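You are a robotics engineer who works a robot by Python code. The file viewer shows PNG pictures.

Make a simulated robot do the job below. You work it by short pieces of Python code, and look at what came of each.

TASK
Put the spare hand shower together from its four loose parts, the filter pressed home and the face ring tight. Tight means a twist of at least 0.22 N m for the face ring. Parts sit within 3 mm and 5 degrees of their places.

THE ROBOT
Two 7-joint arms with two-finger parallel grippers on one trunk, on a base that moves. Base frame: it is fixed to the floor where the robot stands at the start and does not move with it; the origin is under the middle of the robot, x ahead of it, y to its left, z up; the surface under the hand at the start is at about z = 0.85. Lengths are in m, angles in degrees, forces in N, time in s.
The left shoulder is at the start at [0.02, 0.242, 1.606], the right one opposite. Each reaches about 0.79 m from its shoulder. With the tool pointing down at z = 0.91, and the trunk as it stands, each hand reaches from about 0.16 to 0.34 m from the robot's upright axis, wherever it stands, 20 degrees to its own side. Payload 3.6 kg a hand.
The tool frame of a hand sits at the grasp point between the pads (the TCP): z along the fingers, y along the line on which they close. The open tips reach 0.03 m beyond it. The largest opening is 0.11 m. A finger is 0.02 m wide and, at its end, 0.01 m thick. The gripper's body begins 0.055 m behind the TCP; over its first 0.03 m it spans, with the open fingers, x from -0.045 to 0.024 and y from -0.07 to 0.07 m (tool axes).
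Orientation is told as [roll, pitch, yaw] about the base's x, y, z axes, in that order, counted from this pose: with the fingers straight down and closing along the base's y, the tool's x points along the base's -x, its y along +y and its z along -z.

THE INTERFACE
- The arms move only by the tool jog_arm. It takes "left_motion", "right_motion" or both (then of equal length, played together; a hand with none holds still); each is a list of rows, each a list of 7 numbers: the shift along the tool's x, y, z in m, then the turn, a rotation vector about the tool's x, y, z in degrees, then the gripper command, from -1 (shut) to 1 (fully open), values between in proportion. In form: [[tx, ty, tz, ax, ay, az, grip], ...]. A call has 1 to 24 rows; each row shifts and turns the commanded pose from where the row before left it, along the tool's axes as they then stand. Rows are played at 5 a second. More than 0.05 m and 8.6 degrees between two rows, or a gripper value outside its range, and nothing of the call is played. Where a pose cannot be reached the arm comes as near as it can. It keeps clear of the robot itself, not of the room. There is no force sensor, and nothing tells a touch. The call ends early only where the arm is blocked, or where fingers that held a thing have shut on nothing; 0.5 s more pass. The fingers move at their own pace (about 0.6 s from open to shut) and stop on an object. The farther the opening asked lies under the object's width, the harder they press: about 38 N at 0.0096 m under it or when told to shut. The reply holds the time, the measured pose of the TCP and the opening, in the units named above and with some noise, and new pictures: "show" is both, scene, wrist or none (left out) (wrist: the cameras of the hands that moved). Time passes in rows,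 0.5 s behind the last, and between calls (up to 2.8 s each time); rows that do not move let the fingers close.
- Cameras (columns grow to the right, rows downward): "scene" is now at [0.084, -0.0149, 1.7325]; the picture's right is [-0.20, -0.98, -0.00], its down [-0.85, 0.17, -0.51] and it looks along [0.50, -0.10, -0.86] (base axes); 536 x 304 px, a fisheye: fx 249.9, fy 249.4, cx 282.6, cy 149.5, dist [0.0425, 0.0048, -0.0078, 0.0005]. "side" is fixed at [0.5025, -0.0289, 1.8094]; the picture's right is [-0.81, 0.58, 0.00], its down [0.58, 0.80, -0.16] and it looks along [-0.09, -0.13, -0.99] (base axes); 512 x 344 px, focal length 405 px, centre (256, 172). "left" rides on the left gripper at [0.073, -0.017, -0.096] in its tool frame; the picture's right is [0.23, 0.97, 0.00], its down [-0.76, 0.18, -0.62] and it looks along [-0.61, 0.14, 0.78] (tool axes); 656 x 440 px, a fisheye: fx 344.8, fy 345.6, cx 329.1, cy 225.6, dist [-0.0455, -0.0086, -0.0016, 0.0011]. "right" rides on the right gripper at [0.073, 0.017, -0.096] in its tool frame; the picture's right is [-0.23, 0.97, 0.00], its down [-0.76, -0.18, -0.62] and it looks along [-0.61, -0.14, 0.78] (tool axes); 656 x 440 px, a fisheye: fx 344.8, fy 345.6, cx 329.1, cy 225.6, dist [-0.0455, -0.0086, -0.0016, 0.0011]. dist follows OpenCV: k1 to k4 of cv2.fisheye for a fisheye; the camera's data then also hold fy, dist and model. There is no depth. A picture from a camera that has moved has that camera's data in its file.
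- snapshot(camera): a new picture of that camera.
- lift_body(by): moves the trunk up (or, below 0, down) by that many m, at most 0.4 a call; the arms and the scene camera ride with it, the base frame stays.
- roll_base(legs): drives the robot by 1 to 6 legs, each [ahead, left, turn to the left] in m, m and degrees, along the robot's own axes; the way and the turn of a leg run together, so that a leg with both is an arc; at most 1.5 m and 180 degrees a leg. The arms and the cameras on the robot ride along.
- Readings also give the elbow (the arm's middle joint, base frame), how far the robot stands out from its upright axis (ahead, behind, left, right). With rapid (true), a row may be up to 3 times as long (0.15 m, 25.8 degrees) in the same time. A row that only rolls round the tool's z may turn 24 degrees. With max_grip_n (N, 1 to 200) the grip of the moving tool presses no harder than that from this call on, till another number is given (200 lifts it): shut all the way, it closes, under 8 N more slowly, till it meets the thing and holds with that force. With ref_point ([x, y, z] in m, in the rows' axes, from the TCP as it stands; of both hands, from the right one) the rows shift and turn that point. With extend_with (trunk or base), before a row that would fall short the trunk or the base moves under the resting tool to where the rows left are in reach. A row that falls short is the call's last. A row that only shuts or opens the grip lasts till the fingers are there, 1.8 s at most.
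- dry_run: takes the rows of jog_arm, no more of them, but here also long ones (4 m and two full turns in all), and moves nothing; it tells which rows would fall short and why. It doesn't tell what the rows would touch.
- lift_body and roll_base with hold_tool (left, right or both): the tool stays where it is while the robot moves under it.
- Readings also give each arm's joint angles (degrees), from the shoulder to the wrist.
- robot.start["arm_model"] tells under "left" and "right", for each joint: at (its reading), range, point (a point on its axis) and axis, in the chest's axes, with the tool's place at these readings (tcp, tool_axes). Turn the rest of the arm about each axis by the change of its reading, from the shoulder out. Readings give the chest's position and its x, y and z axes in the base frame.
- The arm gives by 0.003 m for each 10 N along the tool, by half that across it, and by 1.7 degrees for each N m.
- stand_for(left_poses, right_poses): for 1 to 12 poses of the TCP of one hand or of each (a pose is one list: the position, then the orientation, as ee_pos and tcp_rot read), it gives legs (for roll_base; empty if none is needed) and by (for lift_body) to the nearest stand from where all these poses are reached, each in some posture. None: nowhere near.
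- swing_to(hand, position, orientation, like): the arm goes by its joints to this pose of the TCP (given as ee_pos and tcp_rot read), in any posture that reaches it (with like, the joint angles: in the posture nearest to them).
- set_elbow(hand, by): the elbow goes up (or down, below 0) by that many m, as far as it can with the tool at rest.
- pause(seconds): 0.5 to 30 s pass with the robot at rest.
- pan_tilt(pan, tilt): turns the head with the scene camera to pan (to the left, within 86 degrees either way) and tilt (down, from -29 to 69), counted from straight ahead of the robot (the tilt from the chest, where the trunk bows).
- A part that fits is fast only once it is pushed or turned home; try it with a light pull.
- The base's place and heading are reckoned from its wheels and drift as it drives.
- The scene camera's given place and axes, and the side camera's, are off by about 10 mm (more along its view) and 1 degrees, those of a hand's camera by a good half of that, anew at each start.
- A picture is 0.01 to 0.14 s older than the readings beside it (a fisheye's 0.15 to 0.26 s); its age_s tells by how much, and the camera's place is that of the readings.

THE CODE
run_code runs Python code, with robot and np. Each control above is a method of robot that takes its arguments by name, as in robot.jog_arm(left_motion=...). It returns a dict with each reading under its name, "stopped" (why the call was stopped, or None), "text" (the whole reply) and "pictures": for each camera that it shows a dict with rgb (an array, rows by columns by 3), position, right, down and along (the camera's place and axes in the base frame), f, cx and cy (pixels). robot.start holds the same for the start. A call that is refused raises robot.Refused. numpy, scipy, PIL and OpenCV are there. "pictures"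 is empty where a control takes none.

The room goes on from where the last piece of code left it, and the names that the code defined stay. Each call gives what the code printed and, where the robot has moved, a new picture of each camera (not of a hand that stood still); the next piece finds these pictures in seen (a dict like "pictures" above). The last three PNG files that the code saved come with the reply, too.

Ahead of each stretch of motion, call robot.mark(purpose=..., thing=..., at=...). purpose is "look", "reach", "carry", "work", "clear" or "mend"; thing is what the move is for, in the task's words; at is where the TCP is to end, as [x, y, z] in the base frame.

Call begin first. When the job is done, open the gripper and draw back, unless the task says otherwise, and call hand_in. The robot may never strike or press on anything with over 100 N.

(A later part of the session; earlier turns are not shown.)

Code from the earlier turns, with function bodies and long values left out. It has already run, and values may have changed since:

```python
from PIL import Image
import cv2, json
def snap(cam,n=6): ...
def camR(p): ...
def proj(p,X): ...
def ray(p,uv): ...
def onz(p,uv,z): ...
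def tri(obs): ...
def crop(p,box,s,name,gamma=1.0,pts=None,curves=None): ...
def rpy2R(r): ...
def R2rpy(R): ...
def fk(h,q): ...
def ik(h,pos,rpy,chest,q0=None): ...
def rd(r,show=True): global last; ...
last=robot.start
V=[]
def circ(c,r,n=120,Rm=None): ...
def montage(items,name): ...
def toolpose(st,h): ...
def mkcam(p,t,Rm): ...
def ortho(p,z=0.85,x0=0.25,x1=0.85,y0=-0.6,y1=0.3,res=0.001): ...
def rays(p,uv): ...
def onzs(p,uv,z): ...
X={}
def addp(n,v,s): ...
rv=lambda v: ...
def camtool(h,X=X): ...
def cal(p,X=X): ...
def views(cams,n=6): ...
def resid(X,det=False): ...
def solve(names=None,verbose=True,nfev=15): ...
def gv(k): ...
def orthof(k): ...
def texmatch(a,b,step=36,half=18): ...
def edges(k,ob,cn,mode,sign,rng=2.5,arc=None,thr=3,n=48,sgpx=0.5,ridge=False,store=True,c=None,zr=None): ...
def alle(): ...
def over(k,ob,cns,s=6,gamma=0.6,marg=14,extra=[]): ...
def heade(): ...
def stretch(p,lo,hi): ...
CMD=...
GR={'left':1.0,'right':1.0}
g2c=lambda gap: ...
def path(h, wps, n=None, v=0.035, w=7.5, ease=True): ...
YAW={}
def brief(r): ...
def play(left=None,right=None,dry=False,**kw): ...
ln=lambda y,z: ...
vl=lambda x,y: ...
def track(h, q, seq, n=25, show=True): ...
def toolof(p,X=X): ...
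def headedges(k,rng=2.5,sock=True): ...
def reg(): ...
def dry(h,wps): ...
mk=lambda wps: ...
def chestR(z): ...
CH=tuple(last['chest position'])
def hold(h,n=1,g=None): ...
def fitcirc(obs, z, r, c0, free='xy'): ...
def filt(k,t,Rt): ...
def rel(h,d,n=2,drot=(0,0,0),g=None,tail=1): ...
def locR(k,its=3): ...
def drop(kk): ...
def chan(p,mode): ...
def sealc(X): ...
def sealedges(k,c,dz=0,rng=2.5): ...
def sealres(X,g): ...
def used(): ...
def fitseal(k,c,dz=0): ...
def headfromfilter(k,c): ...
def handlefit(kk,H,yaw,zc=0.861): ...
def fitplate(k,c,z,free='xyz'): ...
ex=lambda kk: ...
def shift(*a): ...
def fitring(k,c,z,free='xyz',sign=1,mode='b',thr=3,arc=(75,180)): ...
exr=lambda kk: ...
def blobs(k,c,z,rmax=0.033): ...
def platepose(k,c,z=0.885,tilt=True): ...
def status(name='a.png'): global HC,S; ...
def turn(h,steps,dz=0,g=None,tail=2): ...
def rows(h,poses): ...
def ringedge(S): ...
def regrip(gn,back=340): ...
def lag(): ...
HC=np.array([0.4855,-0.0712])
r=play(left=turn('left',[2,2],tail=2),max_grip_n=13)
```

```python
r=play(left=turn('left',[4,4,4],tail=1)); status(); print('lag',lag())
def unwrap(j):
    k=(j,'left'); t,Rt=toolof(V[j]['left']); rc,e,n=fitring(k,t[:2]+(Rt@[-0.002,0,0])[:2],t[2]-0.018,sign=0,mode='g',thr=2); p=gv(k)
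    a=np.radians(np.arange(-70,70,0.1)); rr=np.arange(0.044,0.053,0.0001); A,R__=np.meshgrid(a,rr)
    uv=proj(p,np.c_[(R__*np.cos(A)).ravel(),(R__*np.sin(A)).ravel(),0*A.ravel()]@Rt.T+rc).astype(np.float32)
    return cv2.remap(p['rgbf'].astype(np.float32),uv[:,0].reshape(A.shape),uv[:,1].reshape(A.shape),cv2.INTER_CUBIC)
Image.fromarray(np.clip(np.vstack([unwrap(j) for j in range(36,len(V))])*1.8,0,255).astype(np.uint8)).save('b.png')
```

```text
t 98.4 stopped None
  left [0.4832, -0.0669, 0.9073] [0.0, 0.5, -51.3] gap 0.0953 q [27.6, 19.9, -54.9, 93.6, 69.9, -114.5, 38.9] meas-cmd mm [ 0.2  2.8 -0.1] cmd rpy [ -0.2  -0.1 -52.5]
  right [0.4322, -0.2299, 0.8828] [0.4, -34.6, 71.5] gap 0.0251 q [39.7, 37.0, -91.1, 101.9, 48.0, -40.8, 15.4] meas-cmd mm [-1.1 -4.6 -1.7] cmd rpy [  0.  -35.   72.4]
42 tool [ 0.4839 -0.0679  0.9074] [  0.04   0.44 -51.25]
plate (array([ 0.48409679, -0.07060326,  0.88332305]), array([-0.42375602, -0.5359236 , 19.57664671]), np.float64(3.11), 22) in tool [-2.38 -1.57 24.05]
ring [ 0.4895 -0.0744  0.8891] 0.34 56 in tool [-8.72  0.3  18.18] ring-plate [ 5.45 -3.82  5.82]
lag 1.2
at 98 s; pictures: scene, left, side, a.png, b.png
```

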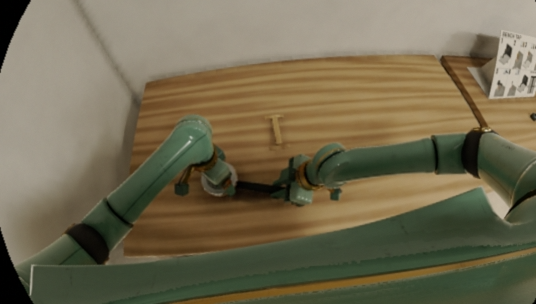

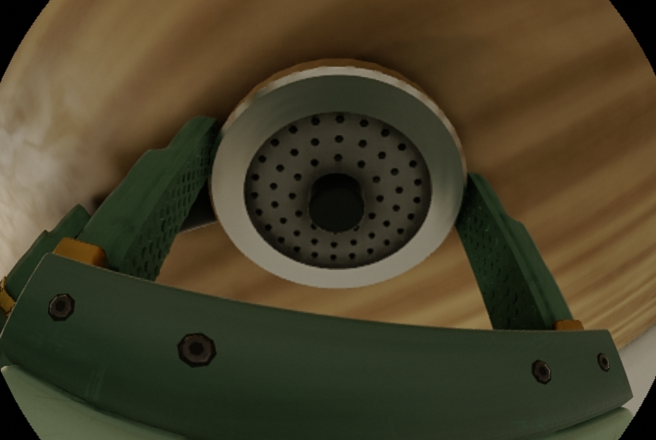

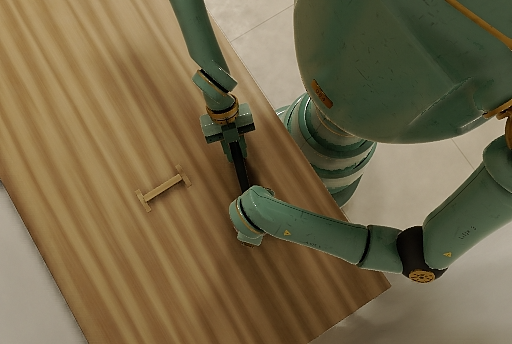

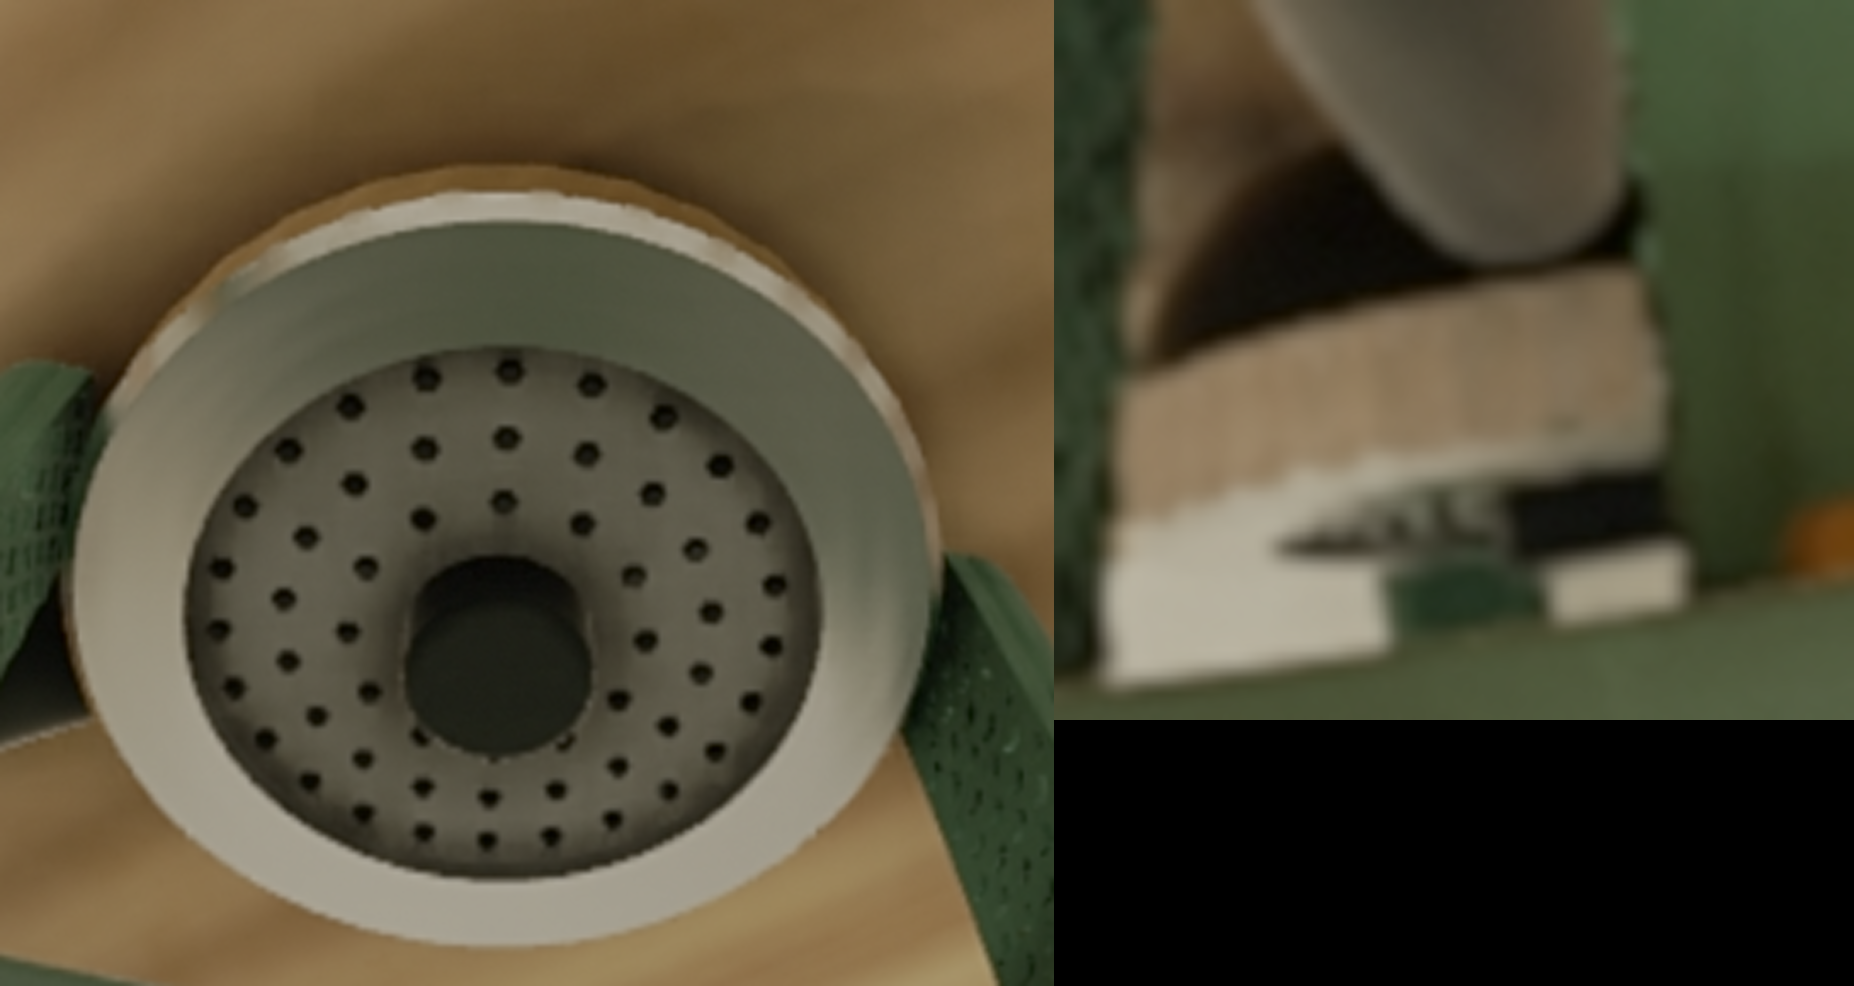

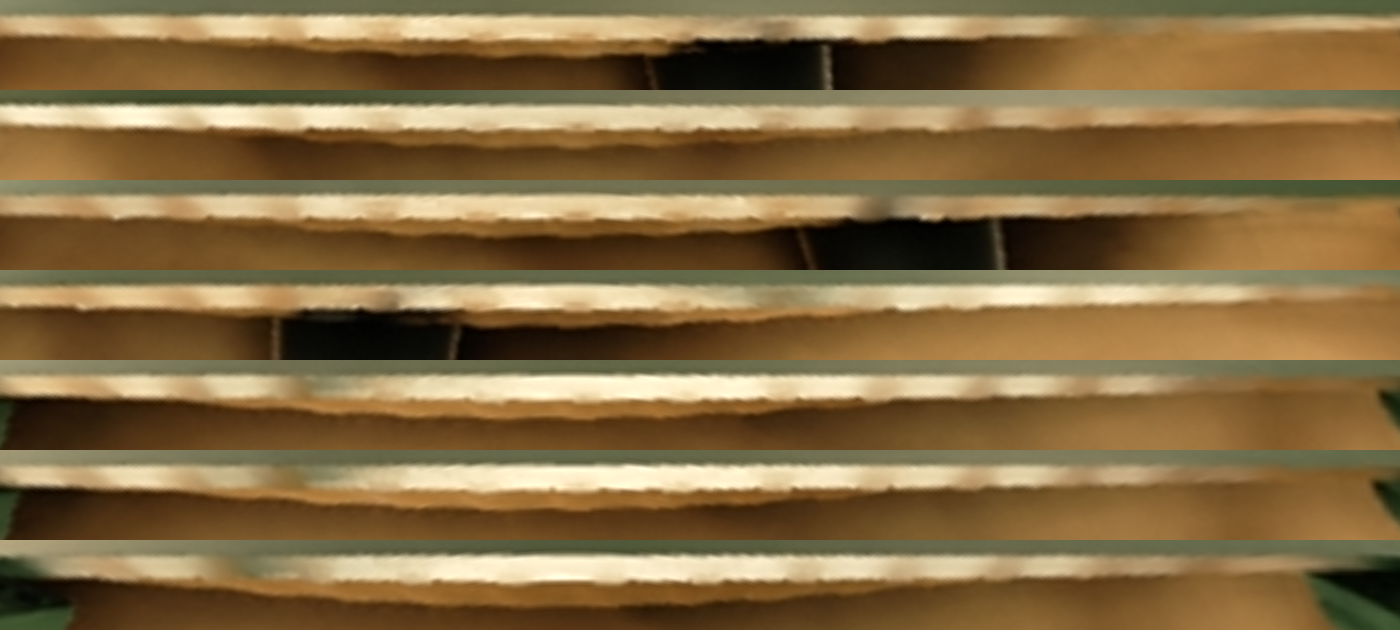

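```python
cl=CMD['left'][0]; cr=CMD['right'][0]
track('left',last['left_joint angles'],[(cl,(0,0,-52),CH),(cl+[0,0,0.035],(0,0,-52),CH),((0.50,-0.01,0.985),(0,0,-52),CH)])
robot.mark(purpose='clear',thing='hand shower',at=[0.50,-0.01,0.985])
pl=hold('left',1,1.0)*2; pr=hold('right',1)+hold('right',1,g2c(0.06))
GR['left']=1.0; GR['right']=g2c(0.06)
pl+=path('left',[(cl+[0,0,0.035],None,None),((0.50,-0.01,0.985),None,None)],n=6)
pr+=path('right',[(cr+[0,0,0.035],None,None),(cr+[-0.008,-0.03,0.09],None,1.0)],n=6)
play(pl,pr,dry=True)
```

```text
left [  0.483   -0.0697   0.9424   0.       0.     -52.    ] q [  29.   21.  -54.  100.   77. -122.   45.] elbow [0.303 0.156 1.113] ymax 0.156 err 0.0
left [  0.5    -0.01    0.985   0.      0.    -52.   ] q [  32.   30.  -49.  106.   88. -127.   45.] elbow [0.307 0.203 1.137] ymax 0.203 err 0.0
every row is in reach
at 98 s; pictures: scene, side
```

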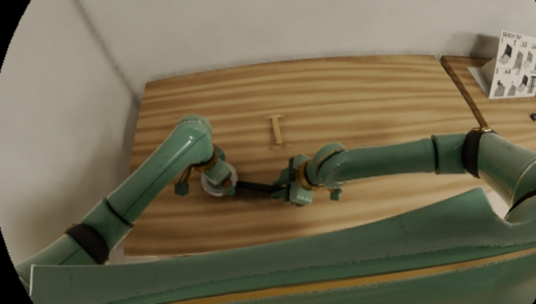

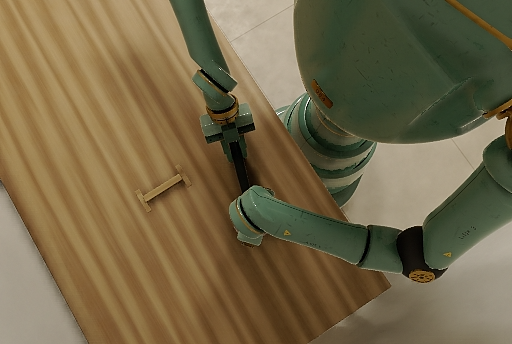

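```python
r=play(pl+[pl[-1]]*2,pr+[pr[-1]]*2); print(r['left_elbow'],r['stands out'])
S=views(['left','right','side']); i=len(V)-1; k=(i,'left')
montage([(S['left'],(200,70,420,260),4,0.7),(S['right'],(290,150,430,270),6,0.7)],'a.png')
```

```text
t 101.7 stopped None
  left [0.5004, -0.0109, 0.9848] [-0.3, 0.2, -52.1] gap 0.1099 q [32.4, 29.9, -49.8, 105.1, 87.9, -126.6, 44.4] meas-cmd mm [ 0.4 -0.9 -0.2] cmd rpy [ -0.2  -0.1 -52.5]
  right [0.4256, -0.2559, 0.9723] [0.0, -34.9, 72.3] gap 0.1101 q [47.2, 47.5, -90.4, 120.4, 55.2, -50.3, 21.0] meas-cmd mm [ 0.3 -0.6 -2.2] cmd rpy [  0.  -35.   72.4]
[0.3091, 0.201, 1.1352] [0.446, 0.319, 0.452, 0.514]
at 102 s; pictures: scene, right, left, side, a.png
```

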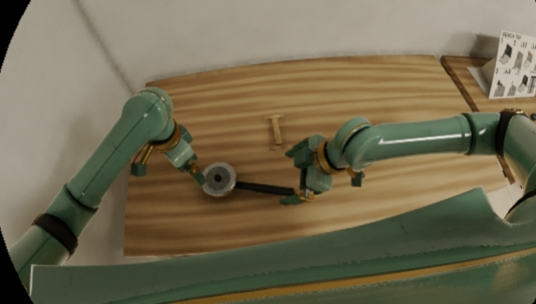

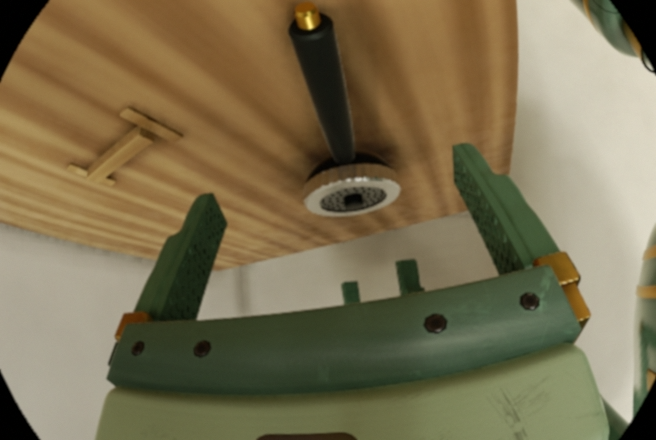

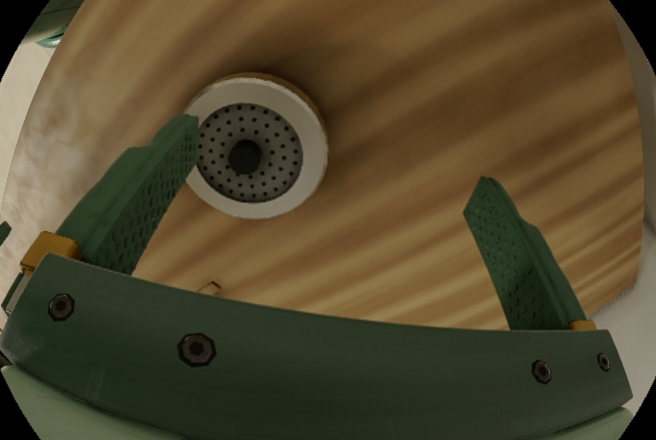

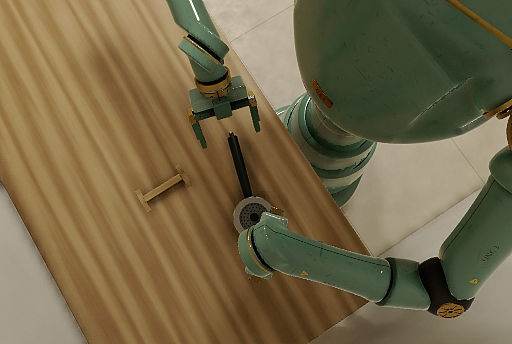

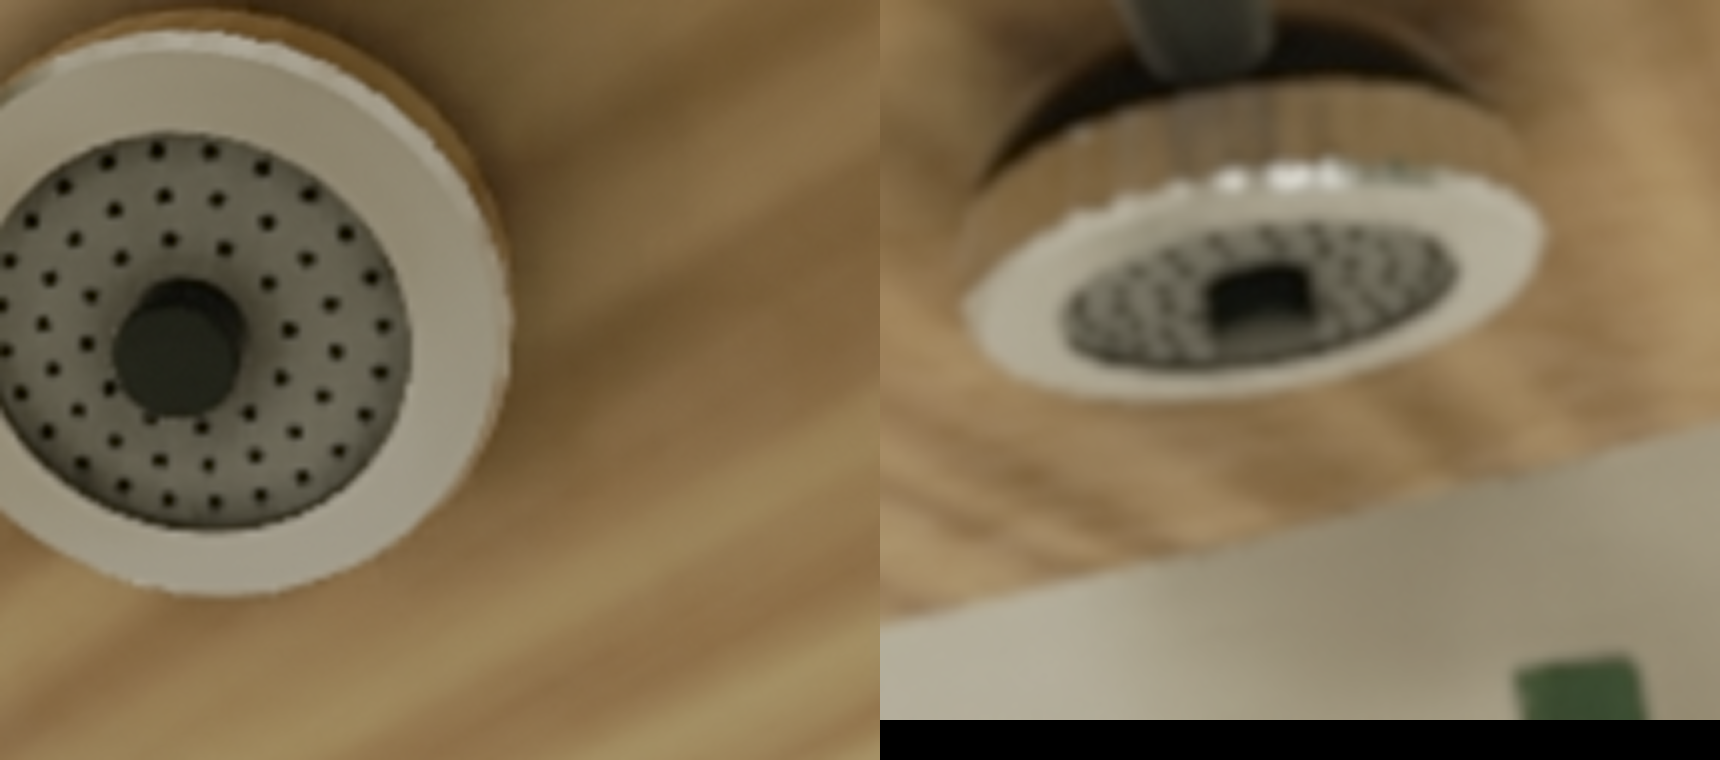

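```python
c0=onz(gv(k),(249,153),0.889)[:2]; rc,e,n=fitring(k,c0,0.889,sign=1,mode='g',thr=2,arc=None); print('ring',rc,e,n,'moved',np.linalg.norm(rc[:2]-X['o_head']))
print('knob top',onz(gv(k),(200+177/4-.4,70+360/4-.4),rc[2]+0.0052))
print('stand',shift(V[21]['side'],S['side'],(130,160,195,215)))
```

```text
ring [ 0.48849224 -0.07155428  0.88803061] 0.34764851754142245 83 moved 0.009867823098739634
knob top [ 0.48816229 -0.07129663  0.89323061]
stand (array([ 0.03, -0.16]), 0.892)
at 102 s; pictures: none, as the robot has not moved
```

Request:
hand_in()

```text
Handed in.
```

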